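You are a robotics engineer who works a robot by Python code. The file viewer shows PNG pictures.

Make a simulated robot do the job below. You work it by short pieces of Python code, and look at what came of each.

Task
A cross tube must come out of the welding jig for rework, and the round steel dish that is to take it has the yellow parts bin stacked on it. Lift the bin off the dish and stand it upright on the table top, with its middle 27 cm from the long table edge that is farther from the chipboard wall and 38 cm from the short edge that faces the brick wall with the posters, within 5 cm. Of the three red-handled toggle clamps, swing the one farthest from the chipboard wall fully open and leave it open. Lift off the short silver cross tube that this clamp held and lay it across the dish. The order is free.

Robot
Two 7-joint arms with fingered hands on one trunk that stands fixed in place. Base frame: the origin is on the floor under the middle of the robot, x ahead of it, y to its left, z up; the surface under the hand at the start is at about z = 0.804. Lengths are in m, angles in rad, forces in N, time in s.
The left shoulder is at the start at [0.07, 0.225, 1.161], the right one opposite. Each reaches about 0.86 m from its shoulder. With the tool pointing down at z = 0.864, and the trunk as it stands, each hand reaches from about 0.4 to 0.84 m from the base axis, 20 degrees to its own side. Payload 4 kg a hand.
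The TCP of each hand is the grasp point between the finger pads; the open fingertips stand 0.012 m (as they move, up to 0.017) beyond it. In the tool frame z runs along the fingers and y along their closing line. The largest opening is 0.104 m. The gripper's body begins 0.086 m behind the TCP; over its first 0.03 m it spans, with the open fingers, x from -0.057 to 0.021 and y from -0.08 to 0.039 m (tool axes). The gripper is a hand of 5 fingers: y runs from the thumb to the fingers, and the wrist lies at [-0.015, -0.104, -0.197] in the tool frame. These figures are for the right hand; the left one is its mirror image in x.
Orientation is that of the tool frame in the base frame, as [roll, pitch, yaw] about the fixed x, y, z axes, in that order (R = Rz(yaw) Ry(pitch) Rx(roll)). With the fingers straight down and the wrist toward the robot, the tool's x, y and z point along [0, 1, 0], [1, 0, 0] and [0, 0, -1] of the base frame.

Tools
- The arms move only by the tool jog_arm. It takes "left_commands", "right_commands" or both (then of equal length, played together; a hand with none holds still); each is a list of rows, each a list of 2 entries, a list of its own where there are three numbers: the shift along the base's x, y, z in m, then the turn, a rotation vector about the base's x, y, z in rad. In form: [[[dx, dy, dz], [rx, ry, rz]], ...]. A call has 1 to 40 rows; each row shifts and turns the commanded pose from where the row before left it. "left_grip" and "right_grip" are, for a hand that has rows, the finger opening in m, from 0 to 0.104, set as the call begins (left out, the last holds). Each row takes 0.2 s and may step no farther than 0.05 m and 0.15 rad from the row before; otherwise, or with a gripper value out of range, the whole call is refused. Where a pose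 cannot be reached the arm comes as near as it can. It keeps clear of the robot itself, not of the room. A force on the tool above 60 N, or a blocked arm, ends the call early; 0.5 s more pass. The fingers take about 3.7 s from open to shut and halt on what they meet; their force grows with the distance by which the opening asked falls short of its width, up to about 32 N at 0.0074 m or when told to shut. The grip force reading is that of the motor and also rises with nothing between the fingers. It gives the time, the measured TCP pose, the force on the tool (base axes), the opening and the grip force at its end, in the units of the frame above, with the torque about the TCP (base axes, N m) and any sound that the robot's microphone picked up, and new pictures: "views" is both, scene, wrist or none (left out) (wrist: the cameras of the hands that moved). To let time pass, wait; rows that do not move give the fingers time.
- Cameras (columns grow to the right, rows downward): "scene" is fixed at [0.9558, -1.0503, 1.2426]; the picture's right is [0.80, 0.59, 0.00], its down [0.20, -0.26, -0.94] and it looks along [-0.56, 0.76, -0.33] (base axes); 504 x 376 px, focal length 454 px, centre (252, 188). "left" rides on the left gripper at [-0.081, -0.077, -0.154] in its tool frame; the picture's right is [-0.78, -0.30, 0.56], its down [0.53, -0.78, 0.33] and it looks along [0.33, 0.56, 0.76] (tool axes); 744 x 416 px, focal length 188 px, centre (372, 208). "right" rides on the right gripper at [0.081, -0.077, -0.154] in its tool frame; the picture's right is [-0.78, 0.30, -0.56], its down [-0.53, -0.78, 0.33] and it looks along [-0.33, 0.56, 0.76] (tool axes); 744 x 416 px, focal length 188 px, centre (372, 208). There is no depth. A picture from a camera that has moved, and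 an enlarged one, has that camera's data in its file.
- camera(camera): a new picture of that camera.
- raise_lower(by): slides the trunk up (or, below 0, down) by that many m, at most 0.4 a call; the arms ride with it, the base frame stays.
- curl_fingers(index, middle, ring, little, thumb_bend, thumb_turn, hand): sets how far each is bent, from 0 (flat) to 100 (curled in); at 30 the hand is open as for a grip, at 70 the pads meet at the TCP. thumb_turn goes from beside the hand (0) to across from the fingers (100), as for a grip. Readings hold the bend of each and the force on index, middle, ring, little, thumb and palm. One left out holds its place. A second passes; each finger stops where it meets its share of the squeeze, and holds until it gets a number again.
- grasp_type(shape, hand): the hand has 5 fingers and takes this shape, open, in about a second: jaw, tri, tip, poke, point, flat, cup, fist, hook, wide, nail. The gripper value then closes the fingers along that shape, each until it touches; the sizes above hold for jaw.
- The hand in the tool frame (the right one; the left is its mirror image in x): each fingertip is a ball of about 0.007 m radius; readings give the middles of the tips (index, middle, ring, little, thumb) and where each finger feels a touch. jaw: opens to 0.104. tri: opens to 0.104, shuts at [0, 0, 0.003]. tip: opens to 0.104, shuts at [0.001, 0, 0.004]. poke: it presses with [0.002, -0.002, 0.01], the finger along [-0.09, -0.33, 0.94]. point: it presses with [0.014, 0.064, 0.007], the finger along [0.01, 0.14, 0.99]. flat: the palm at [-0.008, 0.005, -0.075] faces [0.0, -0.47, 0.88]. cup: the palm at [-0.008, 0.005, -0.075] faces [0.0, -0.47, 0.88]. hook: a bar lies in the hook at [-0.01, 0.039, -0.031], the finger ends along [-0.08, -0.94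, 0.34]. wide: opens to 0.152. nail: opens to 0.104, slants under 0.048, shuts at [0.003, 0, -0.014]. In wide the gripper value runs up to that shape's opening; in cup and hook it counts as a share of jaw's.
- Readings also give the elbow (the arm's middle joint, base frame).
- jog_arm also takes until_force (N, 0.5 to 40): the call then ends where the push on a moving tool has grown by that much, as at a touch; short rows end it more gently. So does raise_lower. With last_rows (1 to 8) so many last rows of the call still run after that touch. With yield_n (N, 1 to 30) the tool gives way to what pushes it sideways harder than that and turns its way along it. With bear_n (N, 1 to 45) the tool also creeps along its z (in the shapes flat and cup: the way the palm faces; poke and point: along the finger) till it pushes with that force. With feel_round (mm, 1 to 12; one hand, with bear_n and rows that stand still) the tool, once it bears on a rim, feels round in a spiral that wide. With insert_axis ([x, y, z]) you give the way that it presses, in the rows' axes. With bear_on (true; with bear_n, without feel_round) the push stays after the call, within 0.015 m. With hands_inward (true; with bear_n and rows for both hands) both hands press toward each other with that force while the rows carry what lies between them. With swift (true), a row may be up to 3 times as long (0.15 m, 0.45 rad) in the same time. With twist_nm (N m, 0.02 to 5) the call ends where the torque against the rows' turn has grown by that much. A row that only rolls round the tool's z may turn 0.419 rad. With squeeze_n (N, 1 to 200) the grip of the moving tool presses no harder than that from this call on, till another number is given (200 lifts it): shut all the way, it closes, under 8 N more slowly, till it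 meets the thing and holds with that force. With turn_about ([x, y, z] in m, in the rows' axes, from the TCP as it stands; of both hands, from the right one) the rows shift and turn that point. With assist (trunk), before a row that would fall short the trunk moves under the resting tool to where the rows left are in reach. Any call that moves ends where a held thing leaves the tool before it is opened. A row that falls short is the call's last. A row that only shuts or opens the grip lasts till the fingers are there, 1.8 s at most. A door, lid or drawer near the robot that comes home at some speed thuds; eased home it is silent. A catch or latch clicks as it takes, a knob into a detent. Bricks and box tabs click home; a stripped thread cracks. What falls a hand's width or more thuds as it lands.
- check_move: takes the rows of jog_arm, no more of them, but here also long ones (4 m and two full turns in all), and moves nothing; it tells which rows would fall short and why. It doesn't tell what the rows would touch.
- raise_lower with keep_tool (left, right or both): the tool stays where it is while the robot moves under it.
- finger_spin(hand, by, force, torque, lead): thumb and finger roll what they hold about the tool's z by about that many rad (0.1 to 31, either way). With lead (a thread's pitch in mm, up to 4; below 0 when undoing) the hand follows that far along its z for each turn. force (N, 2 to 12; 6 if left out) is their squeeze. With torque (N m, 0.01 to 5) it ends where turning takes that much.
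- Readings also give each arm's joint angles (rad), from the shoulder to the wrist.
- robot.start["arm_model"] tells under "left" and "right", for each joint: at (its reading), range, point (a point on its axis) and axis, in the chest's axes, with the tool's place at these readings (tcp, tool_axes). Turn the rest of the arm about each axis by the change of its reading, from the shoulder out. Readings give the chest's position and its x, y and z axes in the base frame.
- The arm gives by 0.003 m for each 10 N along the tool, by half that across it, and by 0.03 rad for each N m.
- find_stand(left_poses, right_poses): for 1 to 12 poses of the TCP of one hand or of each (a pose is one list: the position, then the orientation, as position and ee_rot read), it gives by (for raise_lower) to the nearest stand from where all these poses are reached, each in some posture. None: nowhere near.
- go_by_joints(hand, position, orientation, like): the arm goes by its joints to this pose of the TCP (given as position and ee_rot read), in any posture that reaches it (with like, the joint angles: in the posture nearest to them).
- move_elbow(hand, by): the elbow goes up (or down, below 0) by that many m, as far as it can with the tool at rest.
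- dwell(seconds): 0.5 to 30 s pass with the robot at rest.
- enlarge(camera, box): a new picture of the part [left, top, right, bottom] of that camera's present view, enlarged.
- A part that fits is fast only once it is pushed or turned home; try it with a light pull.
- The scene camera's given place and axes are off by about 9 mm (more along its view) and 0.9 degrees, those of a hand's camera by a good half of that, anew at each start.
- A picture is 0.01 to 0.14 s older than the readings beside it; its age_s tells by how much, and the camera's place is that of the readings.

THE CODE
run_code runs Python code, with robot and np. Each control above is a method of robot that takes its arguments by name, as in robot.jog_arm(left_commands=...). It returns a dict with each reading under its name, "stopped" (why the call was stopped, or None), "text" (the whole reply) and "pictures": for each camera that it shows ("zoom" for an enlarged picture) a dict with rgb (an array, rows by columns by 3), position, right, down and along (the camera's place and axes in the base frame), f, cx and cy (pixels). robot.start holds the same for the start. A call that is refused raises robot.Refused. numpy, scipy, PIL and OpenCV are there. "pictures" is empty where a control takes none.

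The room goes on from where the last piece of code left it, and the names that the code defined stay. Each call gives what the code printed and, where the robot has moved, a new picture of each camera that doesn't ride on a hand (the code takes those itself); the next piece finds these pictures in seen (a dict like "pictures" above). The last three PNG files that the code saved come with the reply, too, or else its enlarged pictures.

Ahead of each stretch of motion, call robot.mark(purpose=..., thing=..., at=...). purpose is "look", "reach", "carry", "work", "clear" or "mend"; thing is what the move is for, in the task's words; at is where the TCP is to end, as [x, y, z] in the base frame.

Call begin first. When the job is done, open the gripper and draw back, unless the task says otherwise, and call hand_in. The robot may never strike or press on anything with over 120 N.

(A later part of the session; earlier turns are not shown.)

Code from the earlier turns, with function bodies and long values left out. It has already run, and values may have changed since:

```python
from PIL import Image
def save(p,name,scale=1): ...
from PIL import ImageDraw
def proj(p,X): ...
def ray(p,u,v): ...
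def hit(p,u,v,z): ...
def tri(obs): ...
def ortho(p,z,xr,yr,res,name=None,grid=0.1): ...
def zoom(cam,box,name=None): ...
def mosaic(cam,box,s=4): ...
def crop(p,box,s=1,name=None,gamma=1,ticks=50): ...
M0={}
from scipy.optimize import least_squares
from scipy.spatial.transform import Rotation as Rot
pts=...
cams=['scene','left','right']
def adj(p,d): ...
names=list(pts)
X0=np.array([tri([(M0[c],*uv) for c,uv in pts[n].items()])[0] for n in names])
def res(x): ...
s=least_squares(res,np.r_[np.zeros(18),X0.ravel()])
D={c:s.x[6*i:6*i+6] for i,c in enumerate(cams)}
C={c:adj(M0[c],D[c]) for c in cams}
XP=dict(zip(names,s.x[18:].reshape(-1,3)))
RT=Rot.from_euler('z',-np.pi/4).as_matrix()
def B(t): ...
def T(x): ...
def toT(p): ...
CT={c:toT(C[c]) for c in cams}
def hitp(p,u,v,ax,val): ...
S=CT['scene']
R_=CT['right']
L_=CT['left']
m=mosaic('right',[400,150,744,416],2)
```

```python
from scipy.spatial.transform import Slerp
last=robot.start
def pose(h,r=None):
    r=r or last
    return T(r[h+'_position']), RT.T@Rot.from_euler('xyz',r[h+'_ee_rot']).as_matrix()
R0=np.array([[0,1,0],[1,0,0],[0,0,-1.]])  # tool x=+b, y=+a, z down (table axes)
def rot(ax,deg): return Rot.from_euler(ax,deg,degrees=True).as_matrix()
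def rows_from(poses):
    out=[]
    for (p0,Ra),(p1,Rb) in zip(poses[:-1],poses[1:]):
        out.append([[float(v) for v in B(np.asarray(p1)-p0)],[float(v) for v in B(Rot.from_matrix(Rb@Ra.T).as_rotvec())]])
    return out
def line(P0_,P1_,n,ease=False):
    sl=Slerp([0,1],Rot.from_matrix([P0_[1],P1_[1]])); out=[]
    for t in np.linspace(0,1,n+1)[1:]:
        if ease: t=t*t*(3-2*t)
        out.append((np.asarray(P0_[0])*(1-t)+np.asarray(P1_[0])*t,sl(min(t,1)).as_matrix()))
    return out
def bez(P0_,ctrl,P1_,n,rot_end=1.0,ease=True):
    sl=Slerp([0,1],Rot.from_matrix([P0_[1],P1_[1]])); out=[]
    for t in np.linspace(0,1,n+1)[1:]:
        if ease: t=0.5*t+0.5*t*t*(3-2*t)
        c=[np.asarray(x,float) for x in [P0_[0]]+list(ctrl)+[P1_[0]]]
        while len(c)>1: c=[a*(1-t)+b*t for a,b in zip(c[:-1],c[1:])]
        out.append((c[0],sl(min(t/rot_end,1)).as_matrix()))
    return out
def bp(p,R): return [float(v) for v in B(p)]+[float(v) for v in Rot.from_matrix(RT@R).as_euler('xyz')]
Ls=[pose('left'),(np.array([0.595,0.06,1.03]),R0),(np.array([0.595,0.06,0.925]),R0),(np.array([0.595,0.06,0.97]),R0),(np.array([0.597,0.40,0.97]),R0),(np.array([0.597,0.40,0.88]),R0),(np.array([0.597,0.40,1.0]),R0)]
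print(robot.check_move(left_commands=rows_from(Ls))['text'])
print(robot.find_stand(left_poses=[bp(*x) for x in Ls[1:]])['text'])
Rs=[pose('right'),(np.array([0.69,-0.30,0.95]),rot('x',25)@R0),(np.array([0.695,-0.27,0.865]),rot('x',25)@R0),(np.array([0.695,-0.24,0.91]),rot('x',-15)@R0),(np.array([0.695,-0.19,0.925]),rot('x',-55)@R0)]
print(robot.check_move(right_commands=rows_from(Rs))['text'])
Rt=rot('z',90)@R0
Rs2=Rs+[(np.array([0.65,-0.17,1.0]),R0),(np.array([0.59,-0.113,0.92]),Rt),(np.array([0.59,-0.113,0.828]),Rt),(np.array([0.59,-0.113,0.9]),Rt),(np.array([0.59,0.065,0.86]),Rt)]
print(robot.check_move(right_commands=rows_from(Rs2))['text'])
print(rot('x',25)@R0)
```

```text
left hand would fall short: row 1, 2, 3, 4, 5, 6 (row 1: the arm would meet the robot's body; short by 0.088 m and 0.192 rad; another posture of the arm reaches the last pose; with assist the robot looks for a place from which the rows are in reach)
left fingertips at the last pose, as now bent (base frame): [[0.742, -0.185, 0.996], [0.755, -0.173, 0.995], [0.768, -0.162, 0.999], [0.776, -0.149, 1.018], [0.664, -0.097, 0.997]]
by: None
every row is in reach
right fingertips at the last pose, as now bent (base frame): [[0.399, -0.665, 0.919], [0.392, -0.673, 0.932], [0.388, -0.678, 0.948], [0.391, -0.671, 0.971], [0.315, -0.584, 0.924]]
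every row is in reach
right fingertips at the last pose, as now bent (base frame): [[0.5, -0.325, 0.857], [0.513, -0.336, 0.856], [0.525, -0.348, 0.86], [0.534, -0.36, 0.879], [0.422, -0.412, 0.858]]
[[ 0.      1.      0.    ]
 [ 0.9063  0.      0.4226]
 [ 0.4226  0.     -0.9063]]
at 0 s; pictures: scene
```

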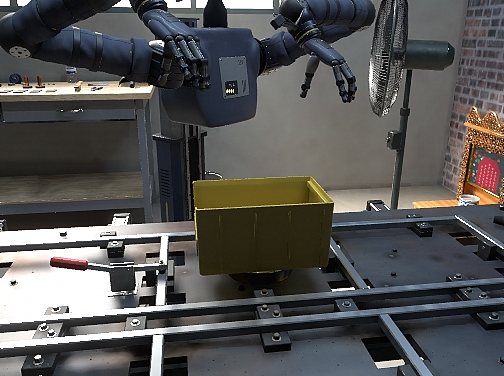

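```python
Ls=[pose('right'),(np.array([0.595,0.07,1.03]),R0),(np.array([0.595,0.07,0.925]),R0),(np.array([0.595,0.07,0.96]),R0),(np.array([0.597,0.41,0.96]),R0),(np.array([0.597,0.41,0.88]),R0),(np.array([0.597,0.41,0.97]),R0)]
r=robot.check_move(right_commands=rows_from(Ls));print(r['text']);print(r.keys())
print(robot.find_stand(right_poses=[bp(*x) for x in Ls[1:]])['text'])
print(pose('left'),pose('right'))
```

```text
every row is in reach
right fingertips at the last pose, as now bent (base frame): [[0.758, -0.168, 0.967], [0.746, -0.181, 0.966], [0.734, -0.193, 0.97], [0.722, -0.202, 0.989], [0.671, -0.09, 0.968]]
dict_keys(['stopped', 'text', 'every row is in reach', 'right fingertips at the last pose, as now bent (base frame)', 'pictures'])
by: 0.0
(array([0.3441, 0.2753, 1.0927]), array([[-0.7094,  0.7048, -0.0004],
       [ 0.7048,  0.7094, -0.0018],
       [-0.001 , -0.0016, -1.    ]])) (array([ 0.5046, -0.0682,  1.1465]), array([[-0.708 ,  0.7063, -0.0011],
       [ 0.7063,  0.708 ,  0.0003],
       [ 0.001 , -0.0006, -1.    ]]))
at 0 s; pictures: scene
```

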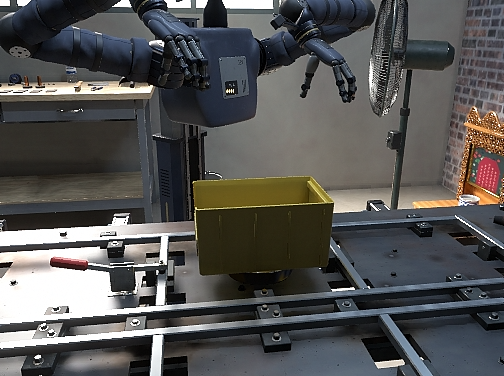

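```python
m=mosaic('scene',[280,10,380,120],6); q=toT(adj(m,D['scene'])); q=crop(q,[0,0,600,660],1.5,None,0.7)
im=Image.fromarray(q['rgb']);dr=ImageDraw.Draw(im)
p,R=pose('left')
for t in list(last['left_fingertips'])+[[0,0,0],[0.008,0.005,-0.075]]:
    uv,_=proj(q,p+R@np.array(t)); dr.ellipse([uv[0]-3,uv[1]-3,uv[0]+3,uv[1]+3],fill=(255,0,0))
im.save('a.png')
m=mosaic('scene',[130,0,230,110],6); q=toT(adj(m,D['scene'])); q=crop(q,[0,0,600,660],1.5,None,0.7)
im=Image.fromarray(q['rgb']);dr=ImageDraw.Draw(im)
p,R=pose('right')
for t in list(last['right_fingertips'])+[[0,0,0],[-0.008,0.005,-0.075]]:
    uv,_=proj(q,p+R@np.array(t)); dr.ellipse([uv[0]-3,uv[1]-3,uv[0]+3,uv[1]+3],fill=(255,0,0))
im.save('b.png')
```

```text
at 0 s; pictures: a.png, b.png
```

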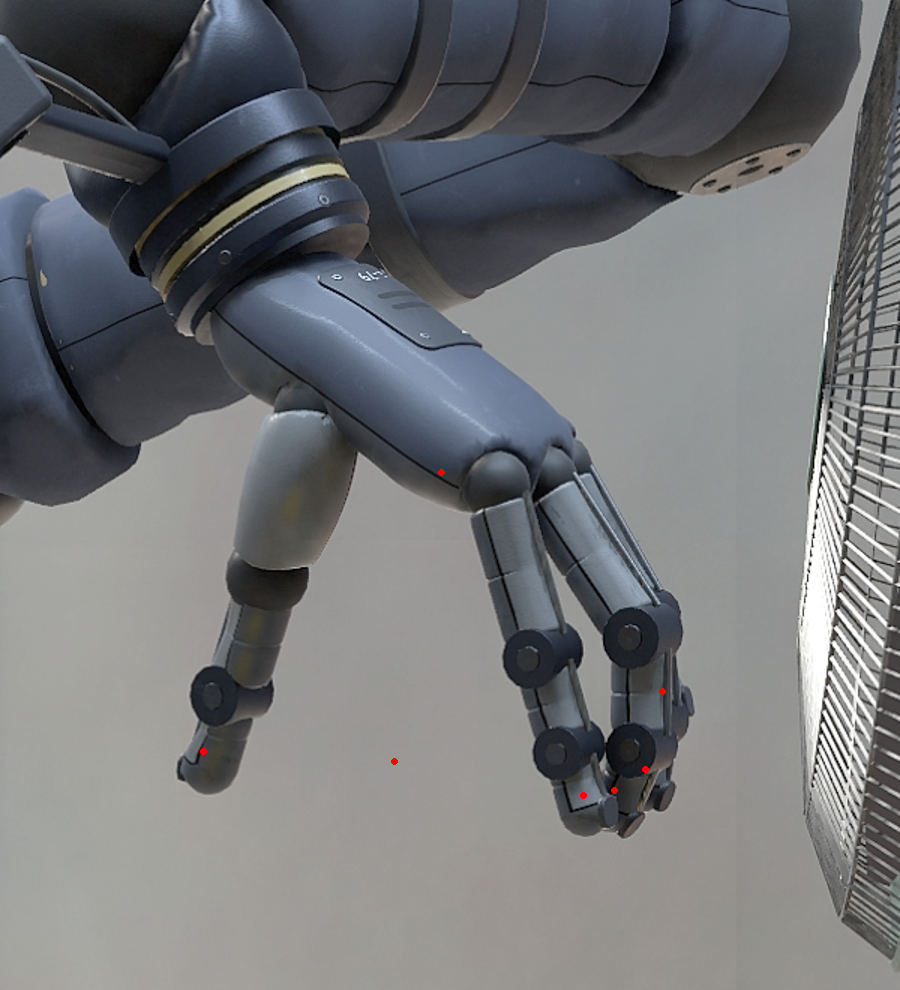

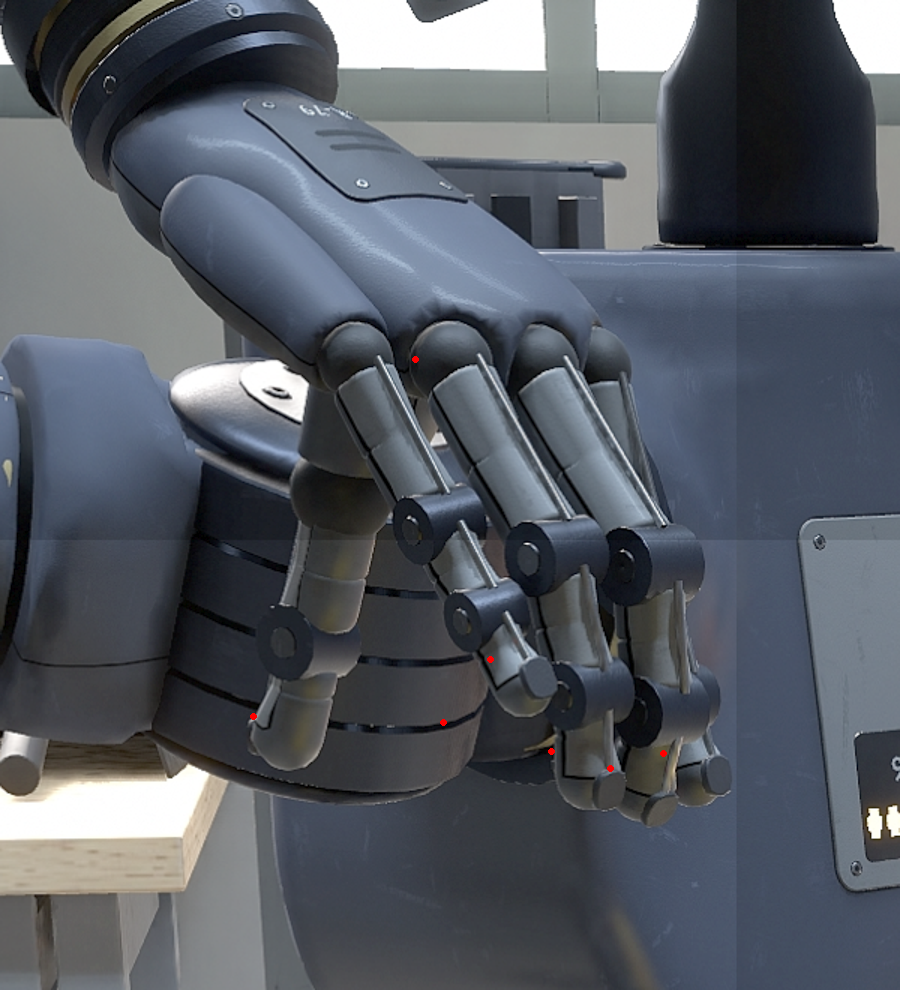

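```python
def tipw(h,i,r=None):
    r=r or last
    return np.asarray(r[h+'_position'])+Rot.from_euler('xyz',r[h+'_ee_rot']).as_matrix()@np.asarray(r[h+'_fingertips'][i])
def sm(u,v,l,t,s): return ((u/s+l)*4,(v/s+t-150)*4)
known=[('scene',tipw('left',0),sm(583,811,280,10,9),1.5),('scene',tipw('left',4),sm(213,768,280,10,9),1.5),
('scene',tipw('right',4),sm(288,737,130,0,9),2),('scene',tipw('right',3),sm(523,686,130,0,9),2),('scene',tipw('right',2),sm(586,778,130,0,9),2),
('left',tipw('left',4),(365,1238),6),('left',tipw('left',0),(240,803),6),('right',tipw('right',4),(988,1205),6),('right',tipw('right',0),(1115,786),6)]
for c,X,uv,sg in known: print(c,proj(M0[c],X)[0]-uv,proj(C[c],X)[0]-uv)
def res2(x):
    Cc={c:adj(M0[c],x[6*i:6*i+6]) for i,c in enumerate(cams)}
    zt=x[18]; X=x[19:].reshape(-1,3); r=[(zt-0.804)/0.003]
    for n,Xn in zip(names,X):
        for c,uv in pts[n].items(): r+=list((proj(Cc[c],Xn)[0]-uv)/1.0)
        if n.startswith('spot'): r.append((Xn[2]-zt)/0.0005)
    for c,Xk,uv,sg in known: r+=list((proj(Cc[c],Xk)[0]-uv)/(sg*1.5))
    for i,c in enumerate(cams):
        k=1 if c=='scene' else 0.55
        r+=list(x[6*i:6*i+3]/(0.007*k))+list(x[6*i+3:6*i+6]/(0.01*k))
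    return np.array(r)
s2=least_squares(res2,np.r_[s.x[:18],0.804,s.x[18:]])
D={c:s2.x[6*i:6*i+6] for i,c in enumerate(cams)}; print(s2.cost,D,s2.x[18]); ZT=s2.x[18]
C={c:adj(M0[c],D[c]) for c in cams}; CT={c:toT(C[c]) for c in cams}
for c,X,uv,sg in known: print(c,proj(C[c],X)[0]-uv)
XP=dict(zip(names,s2.x[19:].reshape(-1,3)))
for n in ['bin_pm','bin_pp','bin_mm','bin_mp','spindle','boltA','boltB']: print(n,T(XP[n]))
S=CT['scene'];R_=CT['right'];L_=CT['left']
print([hit(CT[c],*uv,ZT)[:2] for c,uv in [('scene',(600,294)),('scene',(2000,215)),('right',(360,310)),('right',(660,1620)),('left',(700,1011))]])
print([hit(CT[c],*uv,ZT)[:2] for c,uv in [('right',(455,2)),('right',(700,105)),('left',(160,618))]])
print('handle end',tri([(S,201,445),(R_,1191,1313)]))
print('handle start',tri([(S,352,463),(R_,1150,1220)]))
print('tube near',tri([(S,645,345),(R_,868,1148)]),tri([(S,671,344),(R_,863,1122)]))
```

```text
scene [ 8.6132 -2.9665] [ 0.0223 -6.9326]
scene [ 4.2506 -3.5838] [-4.0145 -7.4705]
scene [-4.9533 -1.1774] [-15.35    -9.0221]
scene [-3.2213 -2.6769] [-14.3841 -11.6877]
scene [-4.3756 -3.1724] [-15.4156 -11.7867]
left [  6.3503 -15.7659] [-8.7759 -2.4926]
left [  5.9065 -13.1915] [-4.2657 -1.5714]
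right [13.0468 26.5854] [18.6373 28.6834]
right [13.099   5.4169] [13.5867 15.6716]
32.11114986883963 {'scene': array([ 0.0061, -0.011 , -0.0012,  0.005 , -0.0004, -0.0024]), 'left': array([-0.0015, -0.0069,  0.0049,  0.0031, -0.0033, -0.0042]), 'right': array([-0.0059,  0.0011,  0.0086, -0.0058, -0.0077, -0.0019])} 0.804776922815195
scene [1.5657 0.3254]
scene [-0.7058 -0.2578]
scene [-2.2993  0.0638]
scene [-0.9631 -1.3577]
scene [-2.7386 -2.2647]
left [-7.7919 -9.1559]
left [-1.1324  5.1117]
right [1.7327 0.1836]
right [-2.7185  5.8303]
bin_pm [0.598  0.1753 0.9707]
bin_pp [0.7419 0.1756 0.9703]
bin_mm [ 0.5975 -0.0556  0.97  ]
bin_mp [ 0.7419 -0.0554  0.9702]
spindle [ 0.6947 -0.1197  0.8585]
boltA [0.6249 0.3577 0.8096]
boltB [0.7169 0.3113 0.8106]
[array([ 0.3994, -0.1603]), array([0.3979, 0.7666]), array([0.3989, 0.4645]), array([ 0.3992, -0.2871]), array([0.3993, 0.2253])]
[array([0.4974, 0.7901]), array([0.6731, 0.7879]), array([0.6369, 0.7885])]
handle end (array([ 0.6976, -0.3041,  0.8716]), [0.00039715553872003495, 0.00039715553871991915])
handle start (array([ 0.6992, -0.2445,  0.8596]), [0.000722444785455902, 0.0007224447854558666])
tube near (array([ 0.5421, -0.1269,  0.8348]), [0.000167758612603559, 0.00016775861260359264]) (array([ 0.5436, -0.1127,  0.8351]), [0.0005836890008577099, 0.0005836890008576797])
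at 0 s; pictures: none, as the robot has not moved
```

```python
cmd={'left':pose('left'),'right':pose('right')}
def show(r,h='right'):
    p,R=pose(h,r)
    print('t',r['time'],'stopped',r['stopped'],'| posT',p,'rotT(vs R0)',np.degrees(Rot.from_matrix(R@R0.T).as_rotvec()).round(1))
    print(' F',T(r[h+'_wrist_force']).round(1),'Tq',T(r[h+'_torque']).round(3),'w',r[h+'_width'],'gf',r[h+'_grasp_force'],'ff',r[h+'_finger forces'],'bend',r[h+'_bend'])
    print(' q',r[h+'_joint angles'],'elbowT',T(r[h+'_elbow']),{k:v for k,v in r.items() if k not in robot.start})
def go(right=None,left=None,**kw):
    global last
    a={}
    if right: a['right_commands']=rows_from([cmd['right']]+right)
    if left: a['left_commands']=rows_from([cmd['left']]+left)
    r=robot.jog_arm(**a,**kw); last=r
    for h,ps in (('right',right),('left',left)):
        if ps: cmd[h]=pose(h,r) if (r['stopped'] or 'yield_n' in kw or 'bear_n' in kw) else ps[-1]
    show(r); return r
def chk(right=None,left=None):
    a={}
    if right: a['right_commands']=rows_from([cmd['right']]+right)
    if left: a['left_commands']=rows_from([cmd['left']]+left)
    t=robot.check_move(**a)['text']; print(t.split('\n')[0]); return 'every row is in reach' in t
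def mark(purpose,thing,t): robot.mark(purpose=purpose,thing=thing,at=[round(float(v),4) for v in B(t)])
pre=(np.array([0.597,0.068,1.0]),R0)
pr=bez(cmd['right'],[[0.597,0.068,1.10]],pre,10,rot_end=0.9)
pl=line(cmd['left'],(cmd['left'][0]+T([-0.03,0.17,0]),cmd['left'][1]),10,ease=True)
if chk(pr,pl):
    mark('reach','yellow parts bin',[0.597,0.068,0.897])
    r=go(pr,pl,right_grip=0.05,views='wrist')
    show(r,'left')
    save(r['pictures']['right'],'a.png',2); save(r['pictures']['left'],'b.png',2)
```

```text
every row is in reach
t 2.8 stopped None | posT [0.5978 0.068  0.9997] rotT(vs R0) [-0.2 -0.2 -0.1]
 F [0.6 0.5 0. ] Tq [-0.007  0.007 -0.01 ] w 0.0501 gf 0.2 ff [0.0, 0.0, 0.0, 0.0, 0.0, 0.0] bend [51.0, 51.0, 51.0, 50.0, 50.0, 100.0]
 q [-0.45, 2.183, 0.323, 2.187, 1.234, -1.199, 1.847] elbowT [ 0.4682 -0.2297  1.3294] {"left joints allow a turn about the tool's z of": [1.047, -5.236], "right joints allow a turn about the tool's z of": [1.745, -4.189]}
t 2.8 stopped None | posT [0.202  0.3723 1.0927] rotT(vs R0) [-0.1  0.1 45.2]
 F [-0.3  0.1  0. ] Tq [0.014 0.028 0.   ] w 0.1037 gf 0.0 ff [0.0, 0.0, 0.1, 0.0, 0.0, 0.1] bend [30.0, 30.0, 30.0, 30.0, 30.0, 97.0]
 q [1.97, 0.789, -1.459, 2.365, -1.737, 1.649, -1.58] elbowT [-0.1077  0.525   1.259 ] {"left joints allow a turn about the tool's z of": [1.047, -5.236], "right joints allow a turn about the tool's z of": [1.745, -4.189]}
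at 3 s; pictures: scene, a.png, b.png
```

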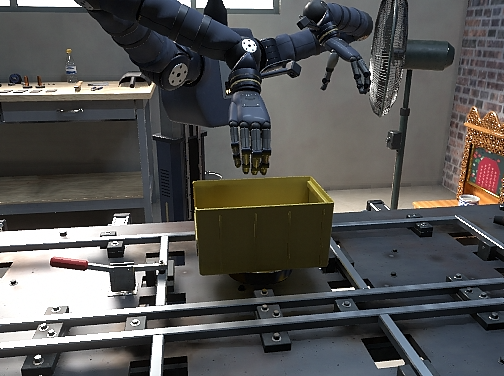

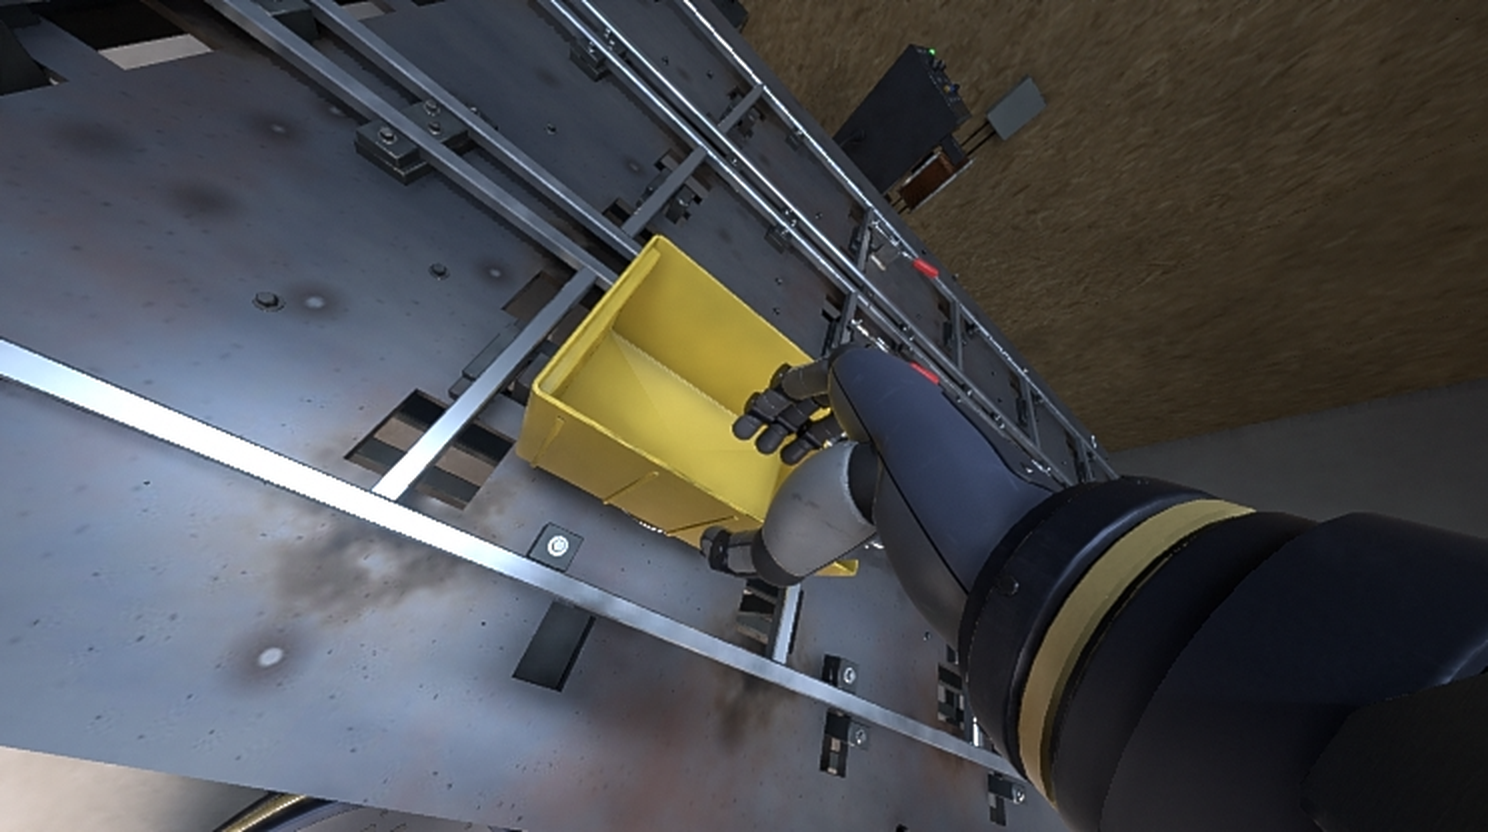

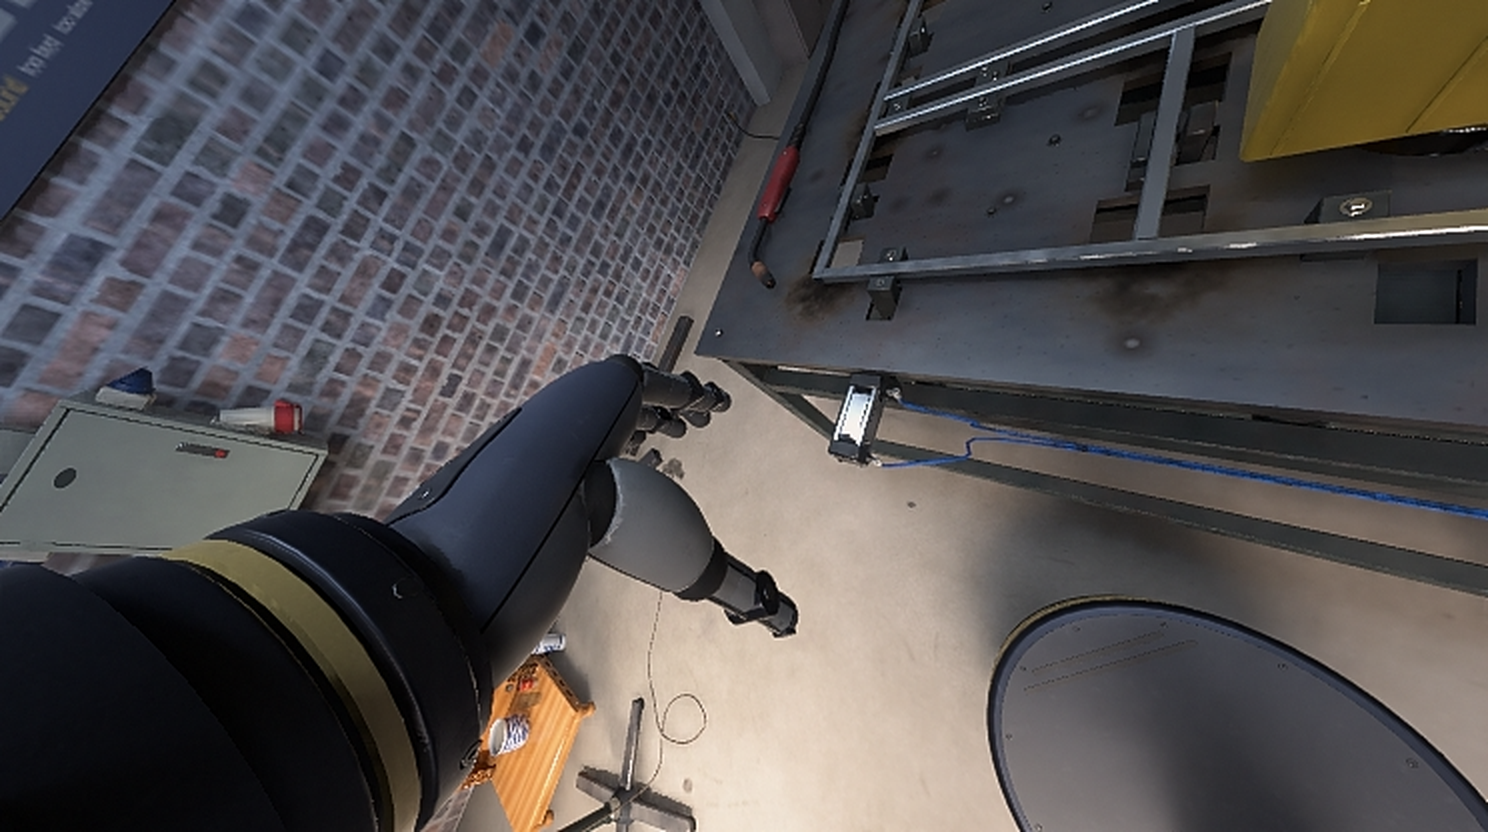

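```python
st1=last
M1=mosaic('right',[100,30,480,400],4); save(M1,'a.png')
M1s=mosaic('scene',[210,120,294,182],6); save(M1s,'b.png')
q=adj(M1s,D['scene'])
print([proj(q,tipw('right',i))[0] for i in range(5)])
```

```text
[array([320.7112, 307.2009]), array([268.9469, 306.5531]), array([217.7735, 297.5776]), array([164.7487, 264.5807]), array([267.5746, 248.5098])]
at 3 s; pictures: a.png, b.png
```

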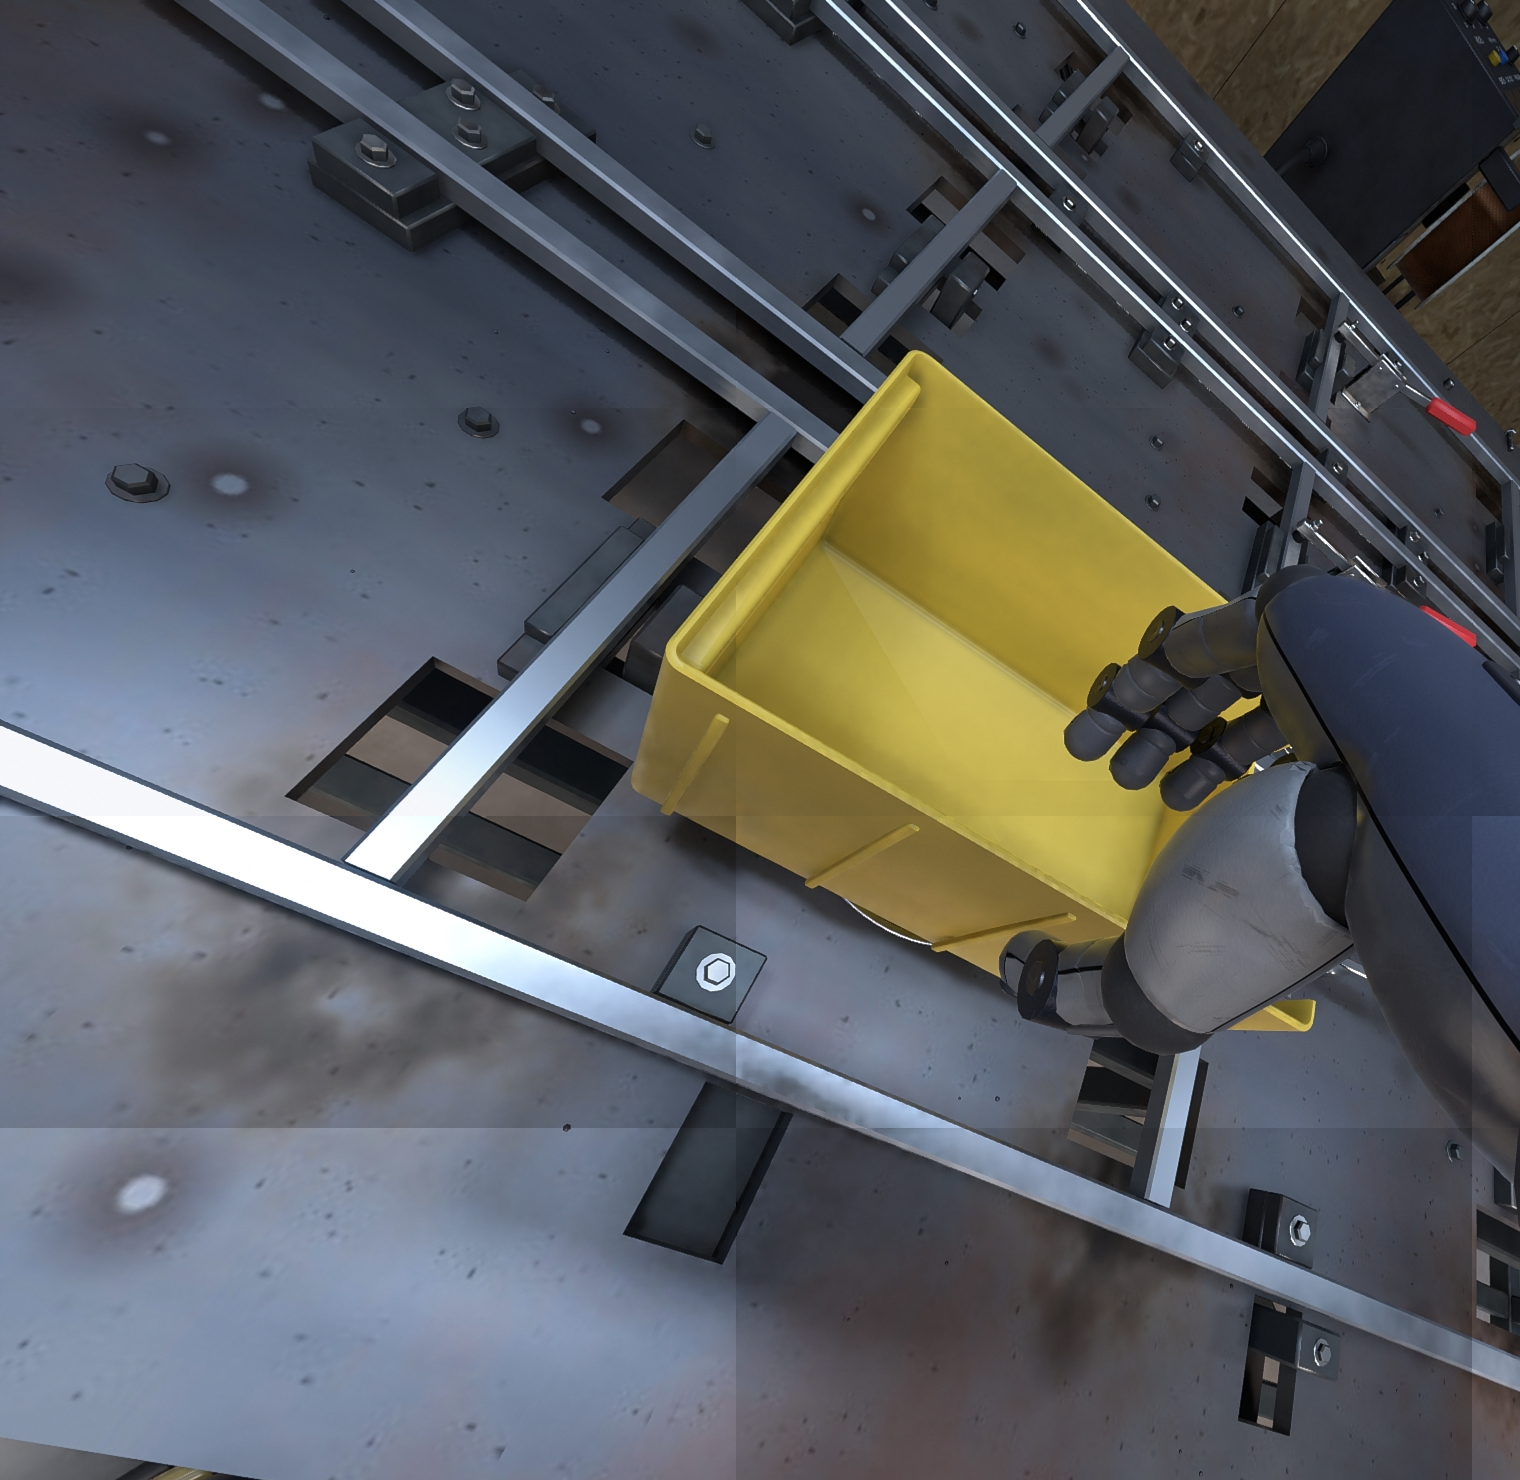

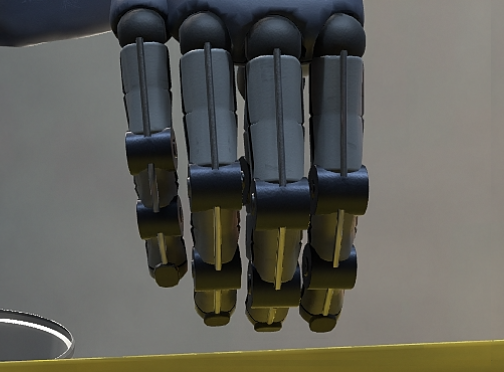

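```python
def adjl(p,d):
    A=np.stack([p['right'],p['down'],p['along']],1)
    return adj(p,np.r_[A@d[:3],A@d[3:6]])
views={'scene':('scene',M0['scene']),'left':('left',M0['left']),'right':('right',M0['right']),'r1':('right',M1),'s1':('scene',M1s)}
for n,uv in dict(boltA=(130,474),boltB=(478,416),spotA=(230,484),spotB=(591,426),spotE=(142,1193),bl_mid=(718,970),bin_pm=(670,651),bin_pp=(916,352),bin_mm=(1310,1027),b1=(1303,1231),b2=(1325,1353),b3=(374,143),b4=(468,127),b5=(461,87),spot_h3=(722,1263),spot_h4=(623,1234),b9=(1457,1151)).items(): pts[n]['r1']=uv
known+= [('s1',tipw('right',i,st1),uv,2) for i,uv in enumerate([(322,308),(267,308),(214,301),(166,263)])]
known+= [('r1',tipw('right',i,st1),uv,4) for i,uv in enumerate([(1089,737),(1135,765),(1185,787)])]
def runBA():
    global DL,XP,ZT,names
    names=list(pts)
    X0=np.array([tri([(views[c][1],*uv) for c,uv in pts[n].items()])[0] for n in names])
    def f(x):
        dl={c:x[6*i:6*i+6] for i,c in enumerate(cams)}
        Cc={v:adjl(p,dl[c]) for v,(c,p) in views.items()}
        zt=x[18]; X=x[19:].reshape(-1,3); r=[(zt-0.804)/0.003]
        for n,Xn in zip(names,X):
            for c,uv in pts[n].items(): r+=list((proj(Cc[c],Xn)[0]-uv)/(2.5 if n.startswith('bin') else 1.3))
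            if n.startswith('spot'): r.append((Xn[2]-zt)/0.0005)
        for c,Xk,uv,sg in known: r+=list((proj(Cc[c],Xk)[0]-uv)/(sg*1.5))
        for c in cams:
            k=1 if c=='scene' else 0.55
            r+=list(dl[c][:3]/(0.007*k))+list(dl[c][3:]/(0.01*k))
        return np.array(r)
    s=least_squares(f,np.r_[np.zeros(18),0.804,X0.ravel()])
    DL={c:s.x[6*i:6*i+6] for i,c in enumerate(cams)}; ZT=s.x[18]; XP=dict(zip(names,s.x[19:].reshape(-1,3)))
    print(s.cost,len(s.fun),DL,ZT)
runBA()
def cal(p,c): return toT(adjl(p,DL[c]))
for n in ['bin_pm','bin_pp','bin_mm','bin_mp','spindle','boltA','boltB']: print(n,T(XP[n]))
S=cal(M0['scene'],'scene');R_=cal(M0['right'],'right');L_=cal(M0['left'],'left');R1=cal(M1,'right')
zr=T(XP['bin_pm'])[2]
print('rim',hit(R1,900,797,zr),hit(R1,1100,912,zr), 'ribs',hitp(R1,913,828,0,0.594),hitp(R1,1071,916,0,0.594))
print('far wall',hit(S,1000,227,zr),'near',hit(S,1000,115,zr))
```

```text
30.24226769297789 216 {'scene': array([-0.0021,  0.0037, -0.009 ,  0.0027,  0.0042, -0.0043]), 'left': array([ 0.0023, -0.0032, -0.0053,  0.0065,  0.0004,  0.0002]), 'right': array([ 0.001 ,  0.0009, -0.0091,  0.0048,  0.0117,  0.0004])} 0.8059685892174141
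bin_pm [0.5978 0.1758 0.9713]
bin_pp [0.7412 0.176  0.9712]
bin_mm [ 0.5978 -0.0551  0.9708]
bin_mp [ 0.7418 -0.0547  0.9707]
spindle [ 0.695  -0.1187  0.8593]
boltA [0.6251 0.358  0.8114]
boltB [0.7171 0.3112 0.8123]
rim [0.595  0.1096 0.9713] [0.5955 0.0393 0.9713] ribs [0.594  0.0995 0.9595] [0.594  0.0427 0.961 ]
far wall [0.744  0.032  0.9713] near [0.5964 0.0539 0.9713]
at 3 s; pictures: none, as the robot has not moved
```

```python
r=go(line(cmd['right'],(np.array([0.5965,0.068,0.912]),R0),6,ease=True),right_grip=0.024)
r=go(line(cmd['right'],(np.array([0.5965,0.068,0.893]),R0),12),until_force=1.5)
print(r['text'])
save(robot.camera(camera='right')['pictures']['right'],'a.png',2)
```

```text
t 4.5 stopped None | posT [0.5957 0.068  0.9122] rotT(vs R0) [-0.1 -0.2 -0.1]
 F [ 0.4  0.8 -0.3] Tq [-0.014 -0.    -0.01 ] w 0.0249 gf 0.0 ff [0.0, 0.0, 0.0, 0.0, 0.1, 0.0] bend [61.0, 61.0, 60.0, 60.0, 60.0, 100.0]
 q [-0.721, 2.196, 0.318, 2.185, 0.977, -1.122, 2.073] elbowT [ 0.497  -0.1939  1.2976] {"right joints allow a turn about the tool's z of": [1.571, -6.283]}
t 7.3 stopped None | posT [0.5962 0.0695 0.8926] rotT(vs R0) [-0.2 -0.2 -0.1]
 F [0.5 0.5 0.9] Tq [-0.035 -0.007  0.   ] w 0.0248 gf 0.0 ff [0.1, 0.0, 0.1, 0.1, 0.0, 0.1] bend [61.0, 61.0, 60.0, 60.0, 60.0, 100.0]
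 q [-0.791, 2.201, 0.325, 2.173, 0.923, -1.108, 2.122] elbowT [ 0.5054 -0.1855  1.2857] {"right joints allow a turn about the tool's z of": [1.571, -6.283]}
time: 7.3
left_position: [0.4064, 0.1203, 1.0927]
left_ee_rot: [-3.14, 0.001, 1.574]
left_wrist_force: [0.2, 0.2, -0.6]
left_torque: [-0.03, 0.02, 0.0]
left_width: 0.1037
left_grasp_force: 0.0
left_shape: jaw
left_bend: [30.0, 30.0, 30.0, 30.0, 30.0, 97.0]
left_finger forces: [0.0, 0.1, 0.0, 0.1, 0.1, 0.0]
left_fingertips: [[-0.0058, 0.0582, 0.0034], [0.0113, 0.0593, 0.004], [0.028, 0.06, 0.0001], [0.0428, 0.0566, -0.0188], [-0.0002, -0.0588, 0.0019]]
left_joint angles: [1.972, 0.789, -1.459, 2.365, -1.737, 1.649, -1.58]
left_elbow: [0.2951, 0.4474, 1.259]
right_position: [0.4707, -0.3724, 0.8926]
right_ee_rot: [3.138, 0.004, 0.784]
right_wrist_force: [0.7, 0.0, 0.9]
right_torque: [-0.03, 0.02, 0.0]
right_width: 0.0248
right_grasp_force: 0.0
right_shape: jaw
right_bend: [61.0, 61.0, 60.0, 60.0, 60.0, 100.0]
right_finger forces: [0.1, 0.0, 0.1, 0.1, 0.0, 0.1]
right_fingertips: [[0.0062, 0.0189, 0.0041], [-0.0104, 0.0186, 0.0039], [-0.0268, 0.0198, 0.0005], [-0.0426, 0.022, -0.012], [0.0005, -0.02, 0.0023]]
right_joint angles: [-0.791, 2.201, 0.325, 2.173, 0.923, -1.108, 2.122]
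right_elbow: [0.2262, -0.4886, 1.2857]
right joints allow a turn about the tool's z of: [1.571, -6.283]
trunk travel left (down, up): [-0.656, 0.284]
chest position: [-0.0001, 0.0005, 1.1604]
chest axes: [[1.0, 0.0, -0.0003], [0.0, 1.0, 0.0001], [0.0003, -0.0001, 1.0]]
at 7 s; pictures: scene, a.png
```

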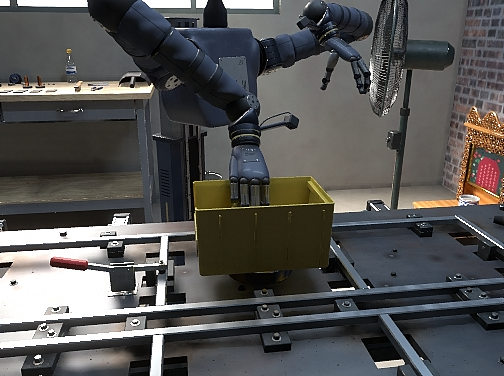

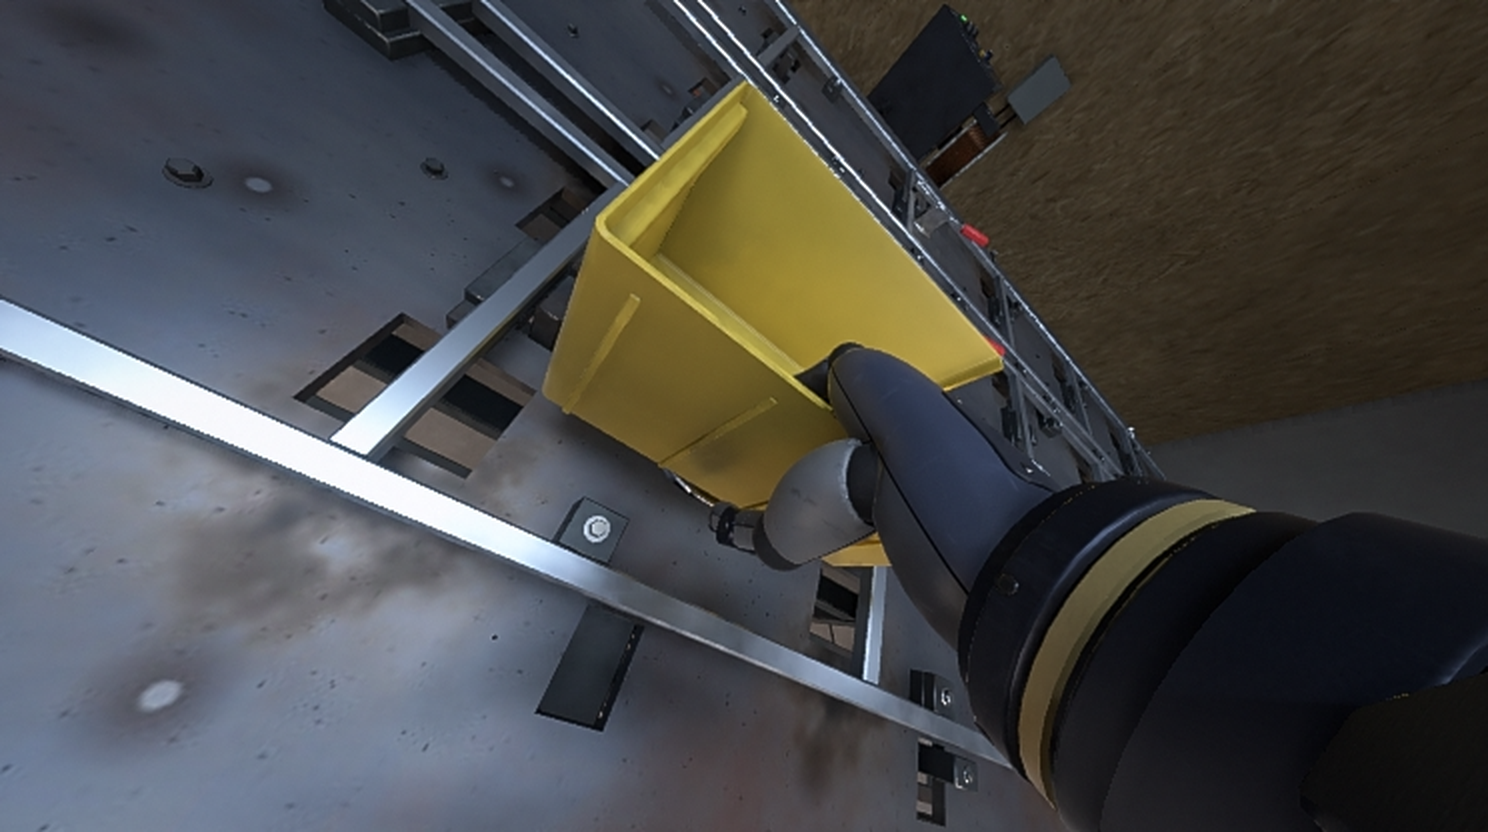

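```python
r=go([cmd['right']],right_grip=0.0)
print(r['right_fingertips'])
```

```text
t 9.2 stopped None | posT [0.5964 0.0697 0.8928] rotT(vs R0) [-0.1 -0.1  0.1]
 F [-0.3  0.8  0.2] Tq [0.085 0.    0.09 ] w 0.0 gf 32.3 ff [19.9, 5.2, 0.7, 2.9, 27.9, 0.1] bend [69.0, 71.0, 71.0, 71.0, 72.0, 100.0]
 q [-0.791, 2.201, 0.325, 2.173, 0.922, -1.107, 2.121] elbowT [ 0.5054 -0.1855  1.2857] {'left_mean force': [-0.14, 0.11, -0.08], 'right_mean force': [0.13, -0.2, 0.04], 'right_touch': [[0.007, 0.0025, 0.0055], [-0.0109, 0.0017, 0.0014], [-0.0277, 0.0013, -0.0024], [-0.0433, 0.0005, -0.0125], [0.0008, -0.001, 0.002]], "right joints allow a turn about the tool's z of": [1.571, -6.283]}
[[0.0064, 0.0066, 0.0049], [-0.0107, 0.0072, 0.0022], [-0.0269, 0.0067, -0.0015], [-0.0434, 0.005, -0.0122], [0.0017, -0.0043, 0.0024]]
at 9 s; pictures: scene
```

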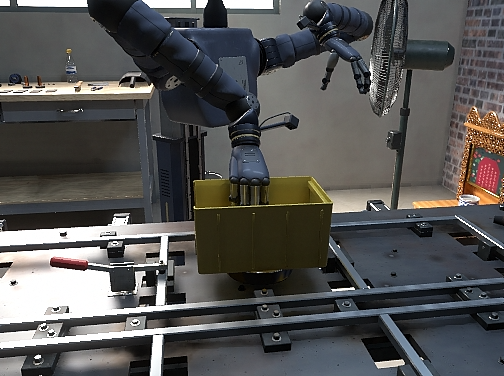

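```python
mark('carry','yellow parts bin',[0.597,0.414,0.85])
r=go(line(cmd['right'],(np.array([0.5965,0.068,0.928]),R0),5,ease=True),views='wrist')
print(r['right_fingertips'])
save(r['pictures']['right'],'a.png',2)
m=mosaic('scene',[180,140,348,300],4); save(m,'b.png'); q=cal(m,'scene'); qr=cal(r['pictures']['right'],'right')
```

```text
t 10.7 stopped None | posT [0.5974 0.0687 0.9255] rotT(vs R0) [-0.1  0.4 -0. ]
 F [-0.5 -0.4 -2.9] Tq [0.007 0.233 0.   ] w 0.0 gf 32.0 ff [18.9, 4.0, 1.2, 1.9, 28.3, 2.5] bend [69.0, 71.0, 71.0, 71.0, 72.0, 100.0]
 q [-0.67, 2.185, 0.318, 2.185, 1.03, -1.131, 2.023] elbowT [ 0.4938 -0.1997  1.2985] {'right_touch': [[0.0061, 0.0021, 0.0044], [-0.0113, 0.0003, 0.002], [-0.0268, -0.001, -0.0014], [-0.0429, -0.0011, -0.0127], [0.001, -0.0004, 0.0038]], "right joints allow a turn about the tool's z of": [1.745, -6.283]}
[[0.0059, 0.006, 0.0051], [-0.0106, 0.0068, 0.002], [-0.0275, 0.0065, -0.0006], [-0.0433, 0.0041, -0.0118], [0.0017, -0.0043, 0.0024]]
at 11 s; pictures: scene, a.png, b.png
```

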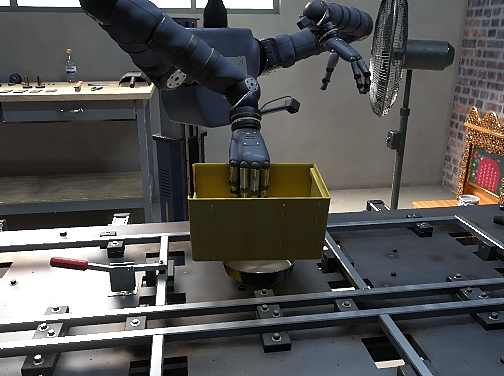

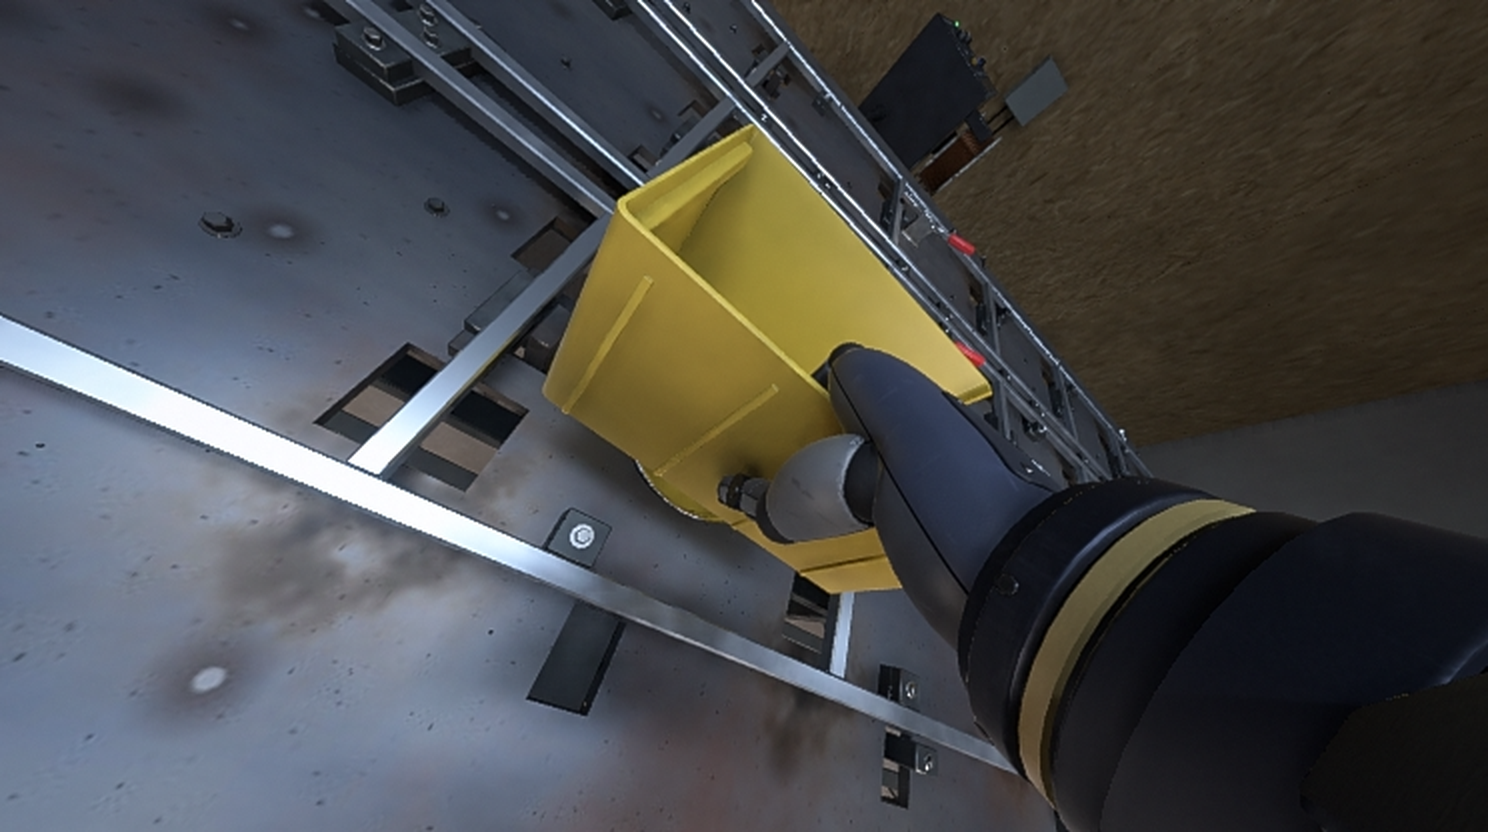

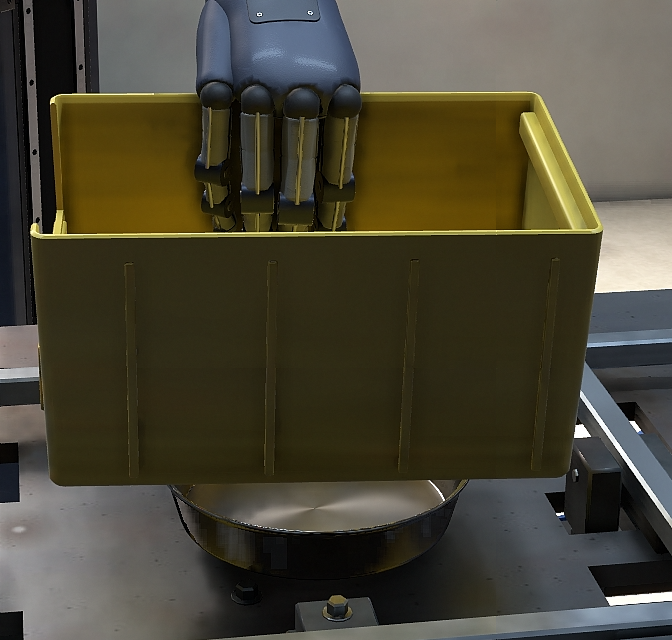

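```python
ha,hb,hh=0.072,0.1155,0.122
cor={'pm':[-ha,hb,hh],'pp':[ha,hb,hh],'mm':[-ha,-hb,hh],'mp':[ha,-hb,hh]}
def fitbin(obs,x0):
    def f(x):
        R=Rot.from_rotvec(x[3:]).as_matrix()
        return np.concatenate([(proj(c,x[:3]+R@np.array(cor[k] if isinstance(k,str) else k))[0]-uv)/sg for c,k,uv,sg in obs])
    s=least_squares(f,np.r_[x0,0,0,0]); print(s.fun.round(1)); return s.x
obs=[(q,'pm',(539,94),2),(q,'pp',(601,231),2),(q,'mm',(53,96),2),(q,'mp',(33,237),2),(qr,'pm',(620/2,203/2),1),(qr,'pp',(755/2,126/2),1),(qr,'mp',(990/2,390/2),1.5),(q,[ha,-hb+0.003,0.002],(53,484),3),(q,[ha,hb-0.003,0.002],(566,476),3)]
xb=fitbin(obs,[0.66,0.06,0.87]); print(xb[:3],np.degrees(xb[3:]))
Rb=Rot.from_rotvec(xb[3:]).as_matrix(); p,R=pose('right')
print([ (xb[:3]+Rb@np.array([sa*ha,sb*hb,0])).round(3) for sa in(-1,1) for sb in (-1,1)])
tcp_in_bin=Rb.T@(p-xb[:3]); Rgoal=Rb.T@cmd['right'][1]
print(tcp_in_bin)
goal=np.array([0.669,0.408,ZT])+tcp_in_bin; print(goal)
path=bez(cmd['right'],[[0.597,0.12,0.945],[0.597,goal[1],0.95]],(goal+[0,0,0.06],Rgoal),14,rot_end=0.6)
path+=line(path[-1],(goal+[0,0,0.018],Rgoal),4)
chk(path+[(goal,Rgoal)])
```

```text
[ 0.1 -0.2  0.1 -0.3  0.8  0.1 -0.7 -0.6  0.5  0.2 -0.4  0.8 -1.4 -0.9 -0.5 -0.1  1.1 -0.3]
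[0.6629 0.0551 0.8744] [ 0.0874  6.8687 -5.6394]
[array([ 0.58 , -0.053,  0.884]), array([0.603, 0.177, 0.883]), array([ 0.723, -0.067,  0.866]), array([0.745, 0.163, 0.865])]
[-0.0722  0.0069  0.0428]
[0.5968 0.4149 0.8488]
right hand would fall short: row 7, 8, 9, 10, 11, 12, 13, 15, 16, 17, 18, 19 (row 7: joint 1, 2 at its end (1 is at the shoulder); short by 0.004 m and 0.0 rad; another posture of the arm reaches the last pose; with assist the robot looks for a place from which the rows are in reach)
at 11 s; pictures: scene
```

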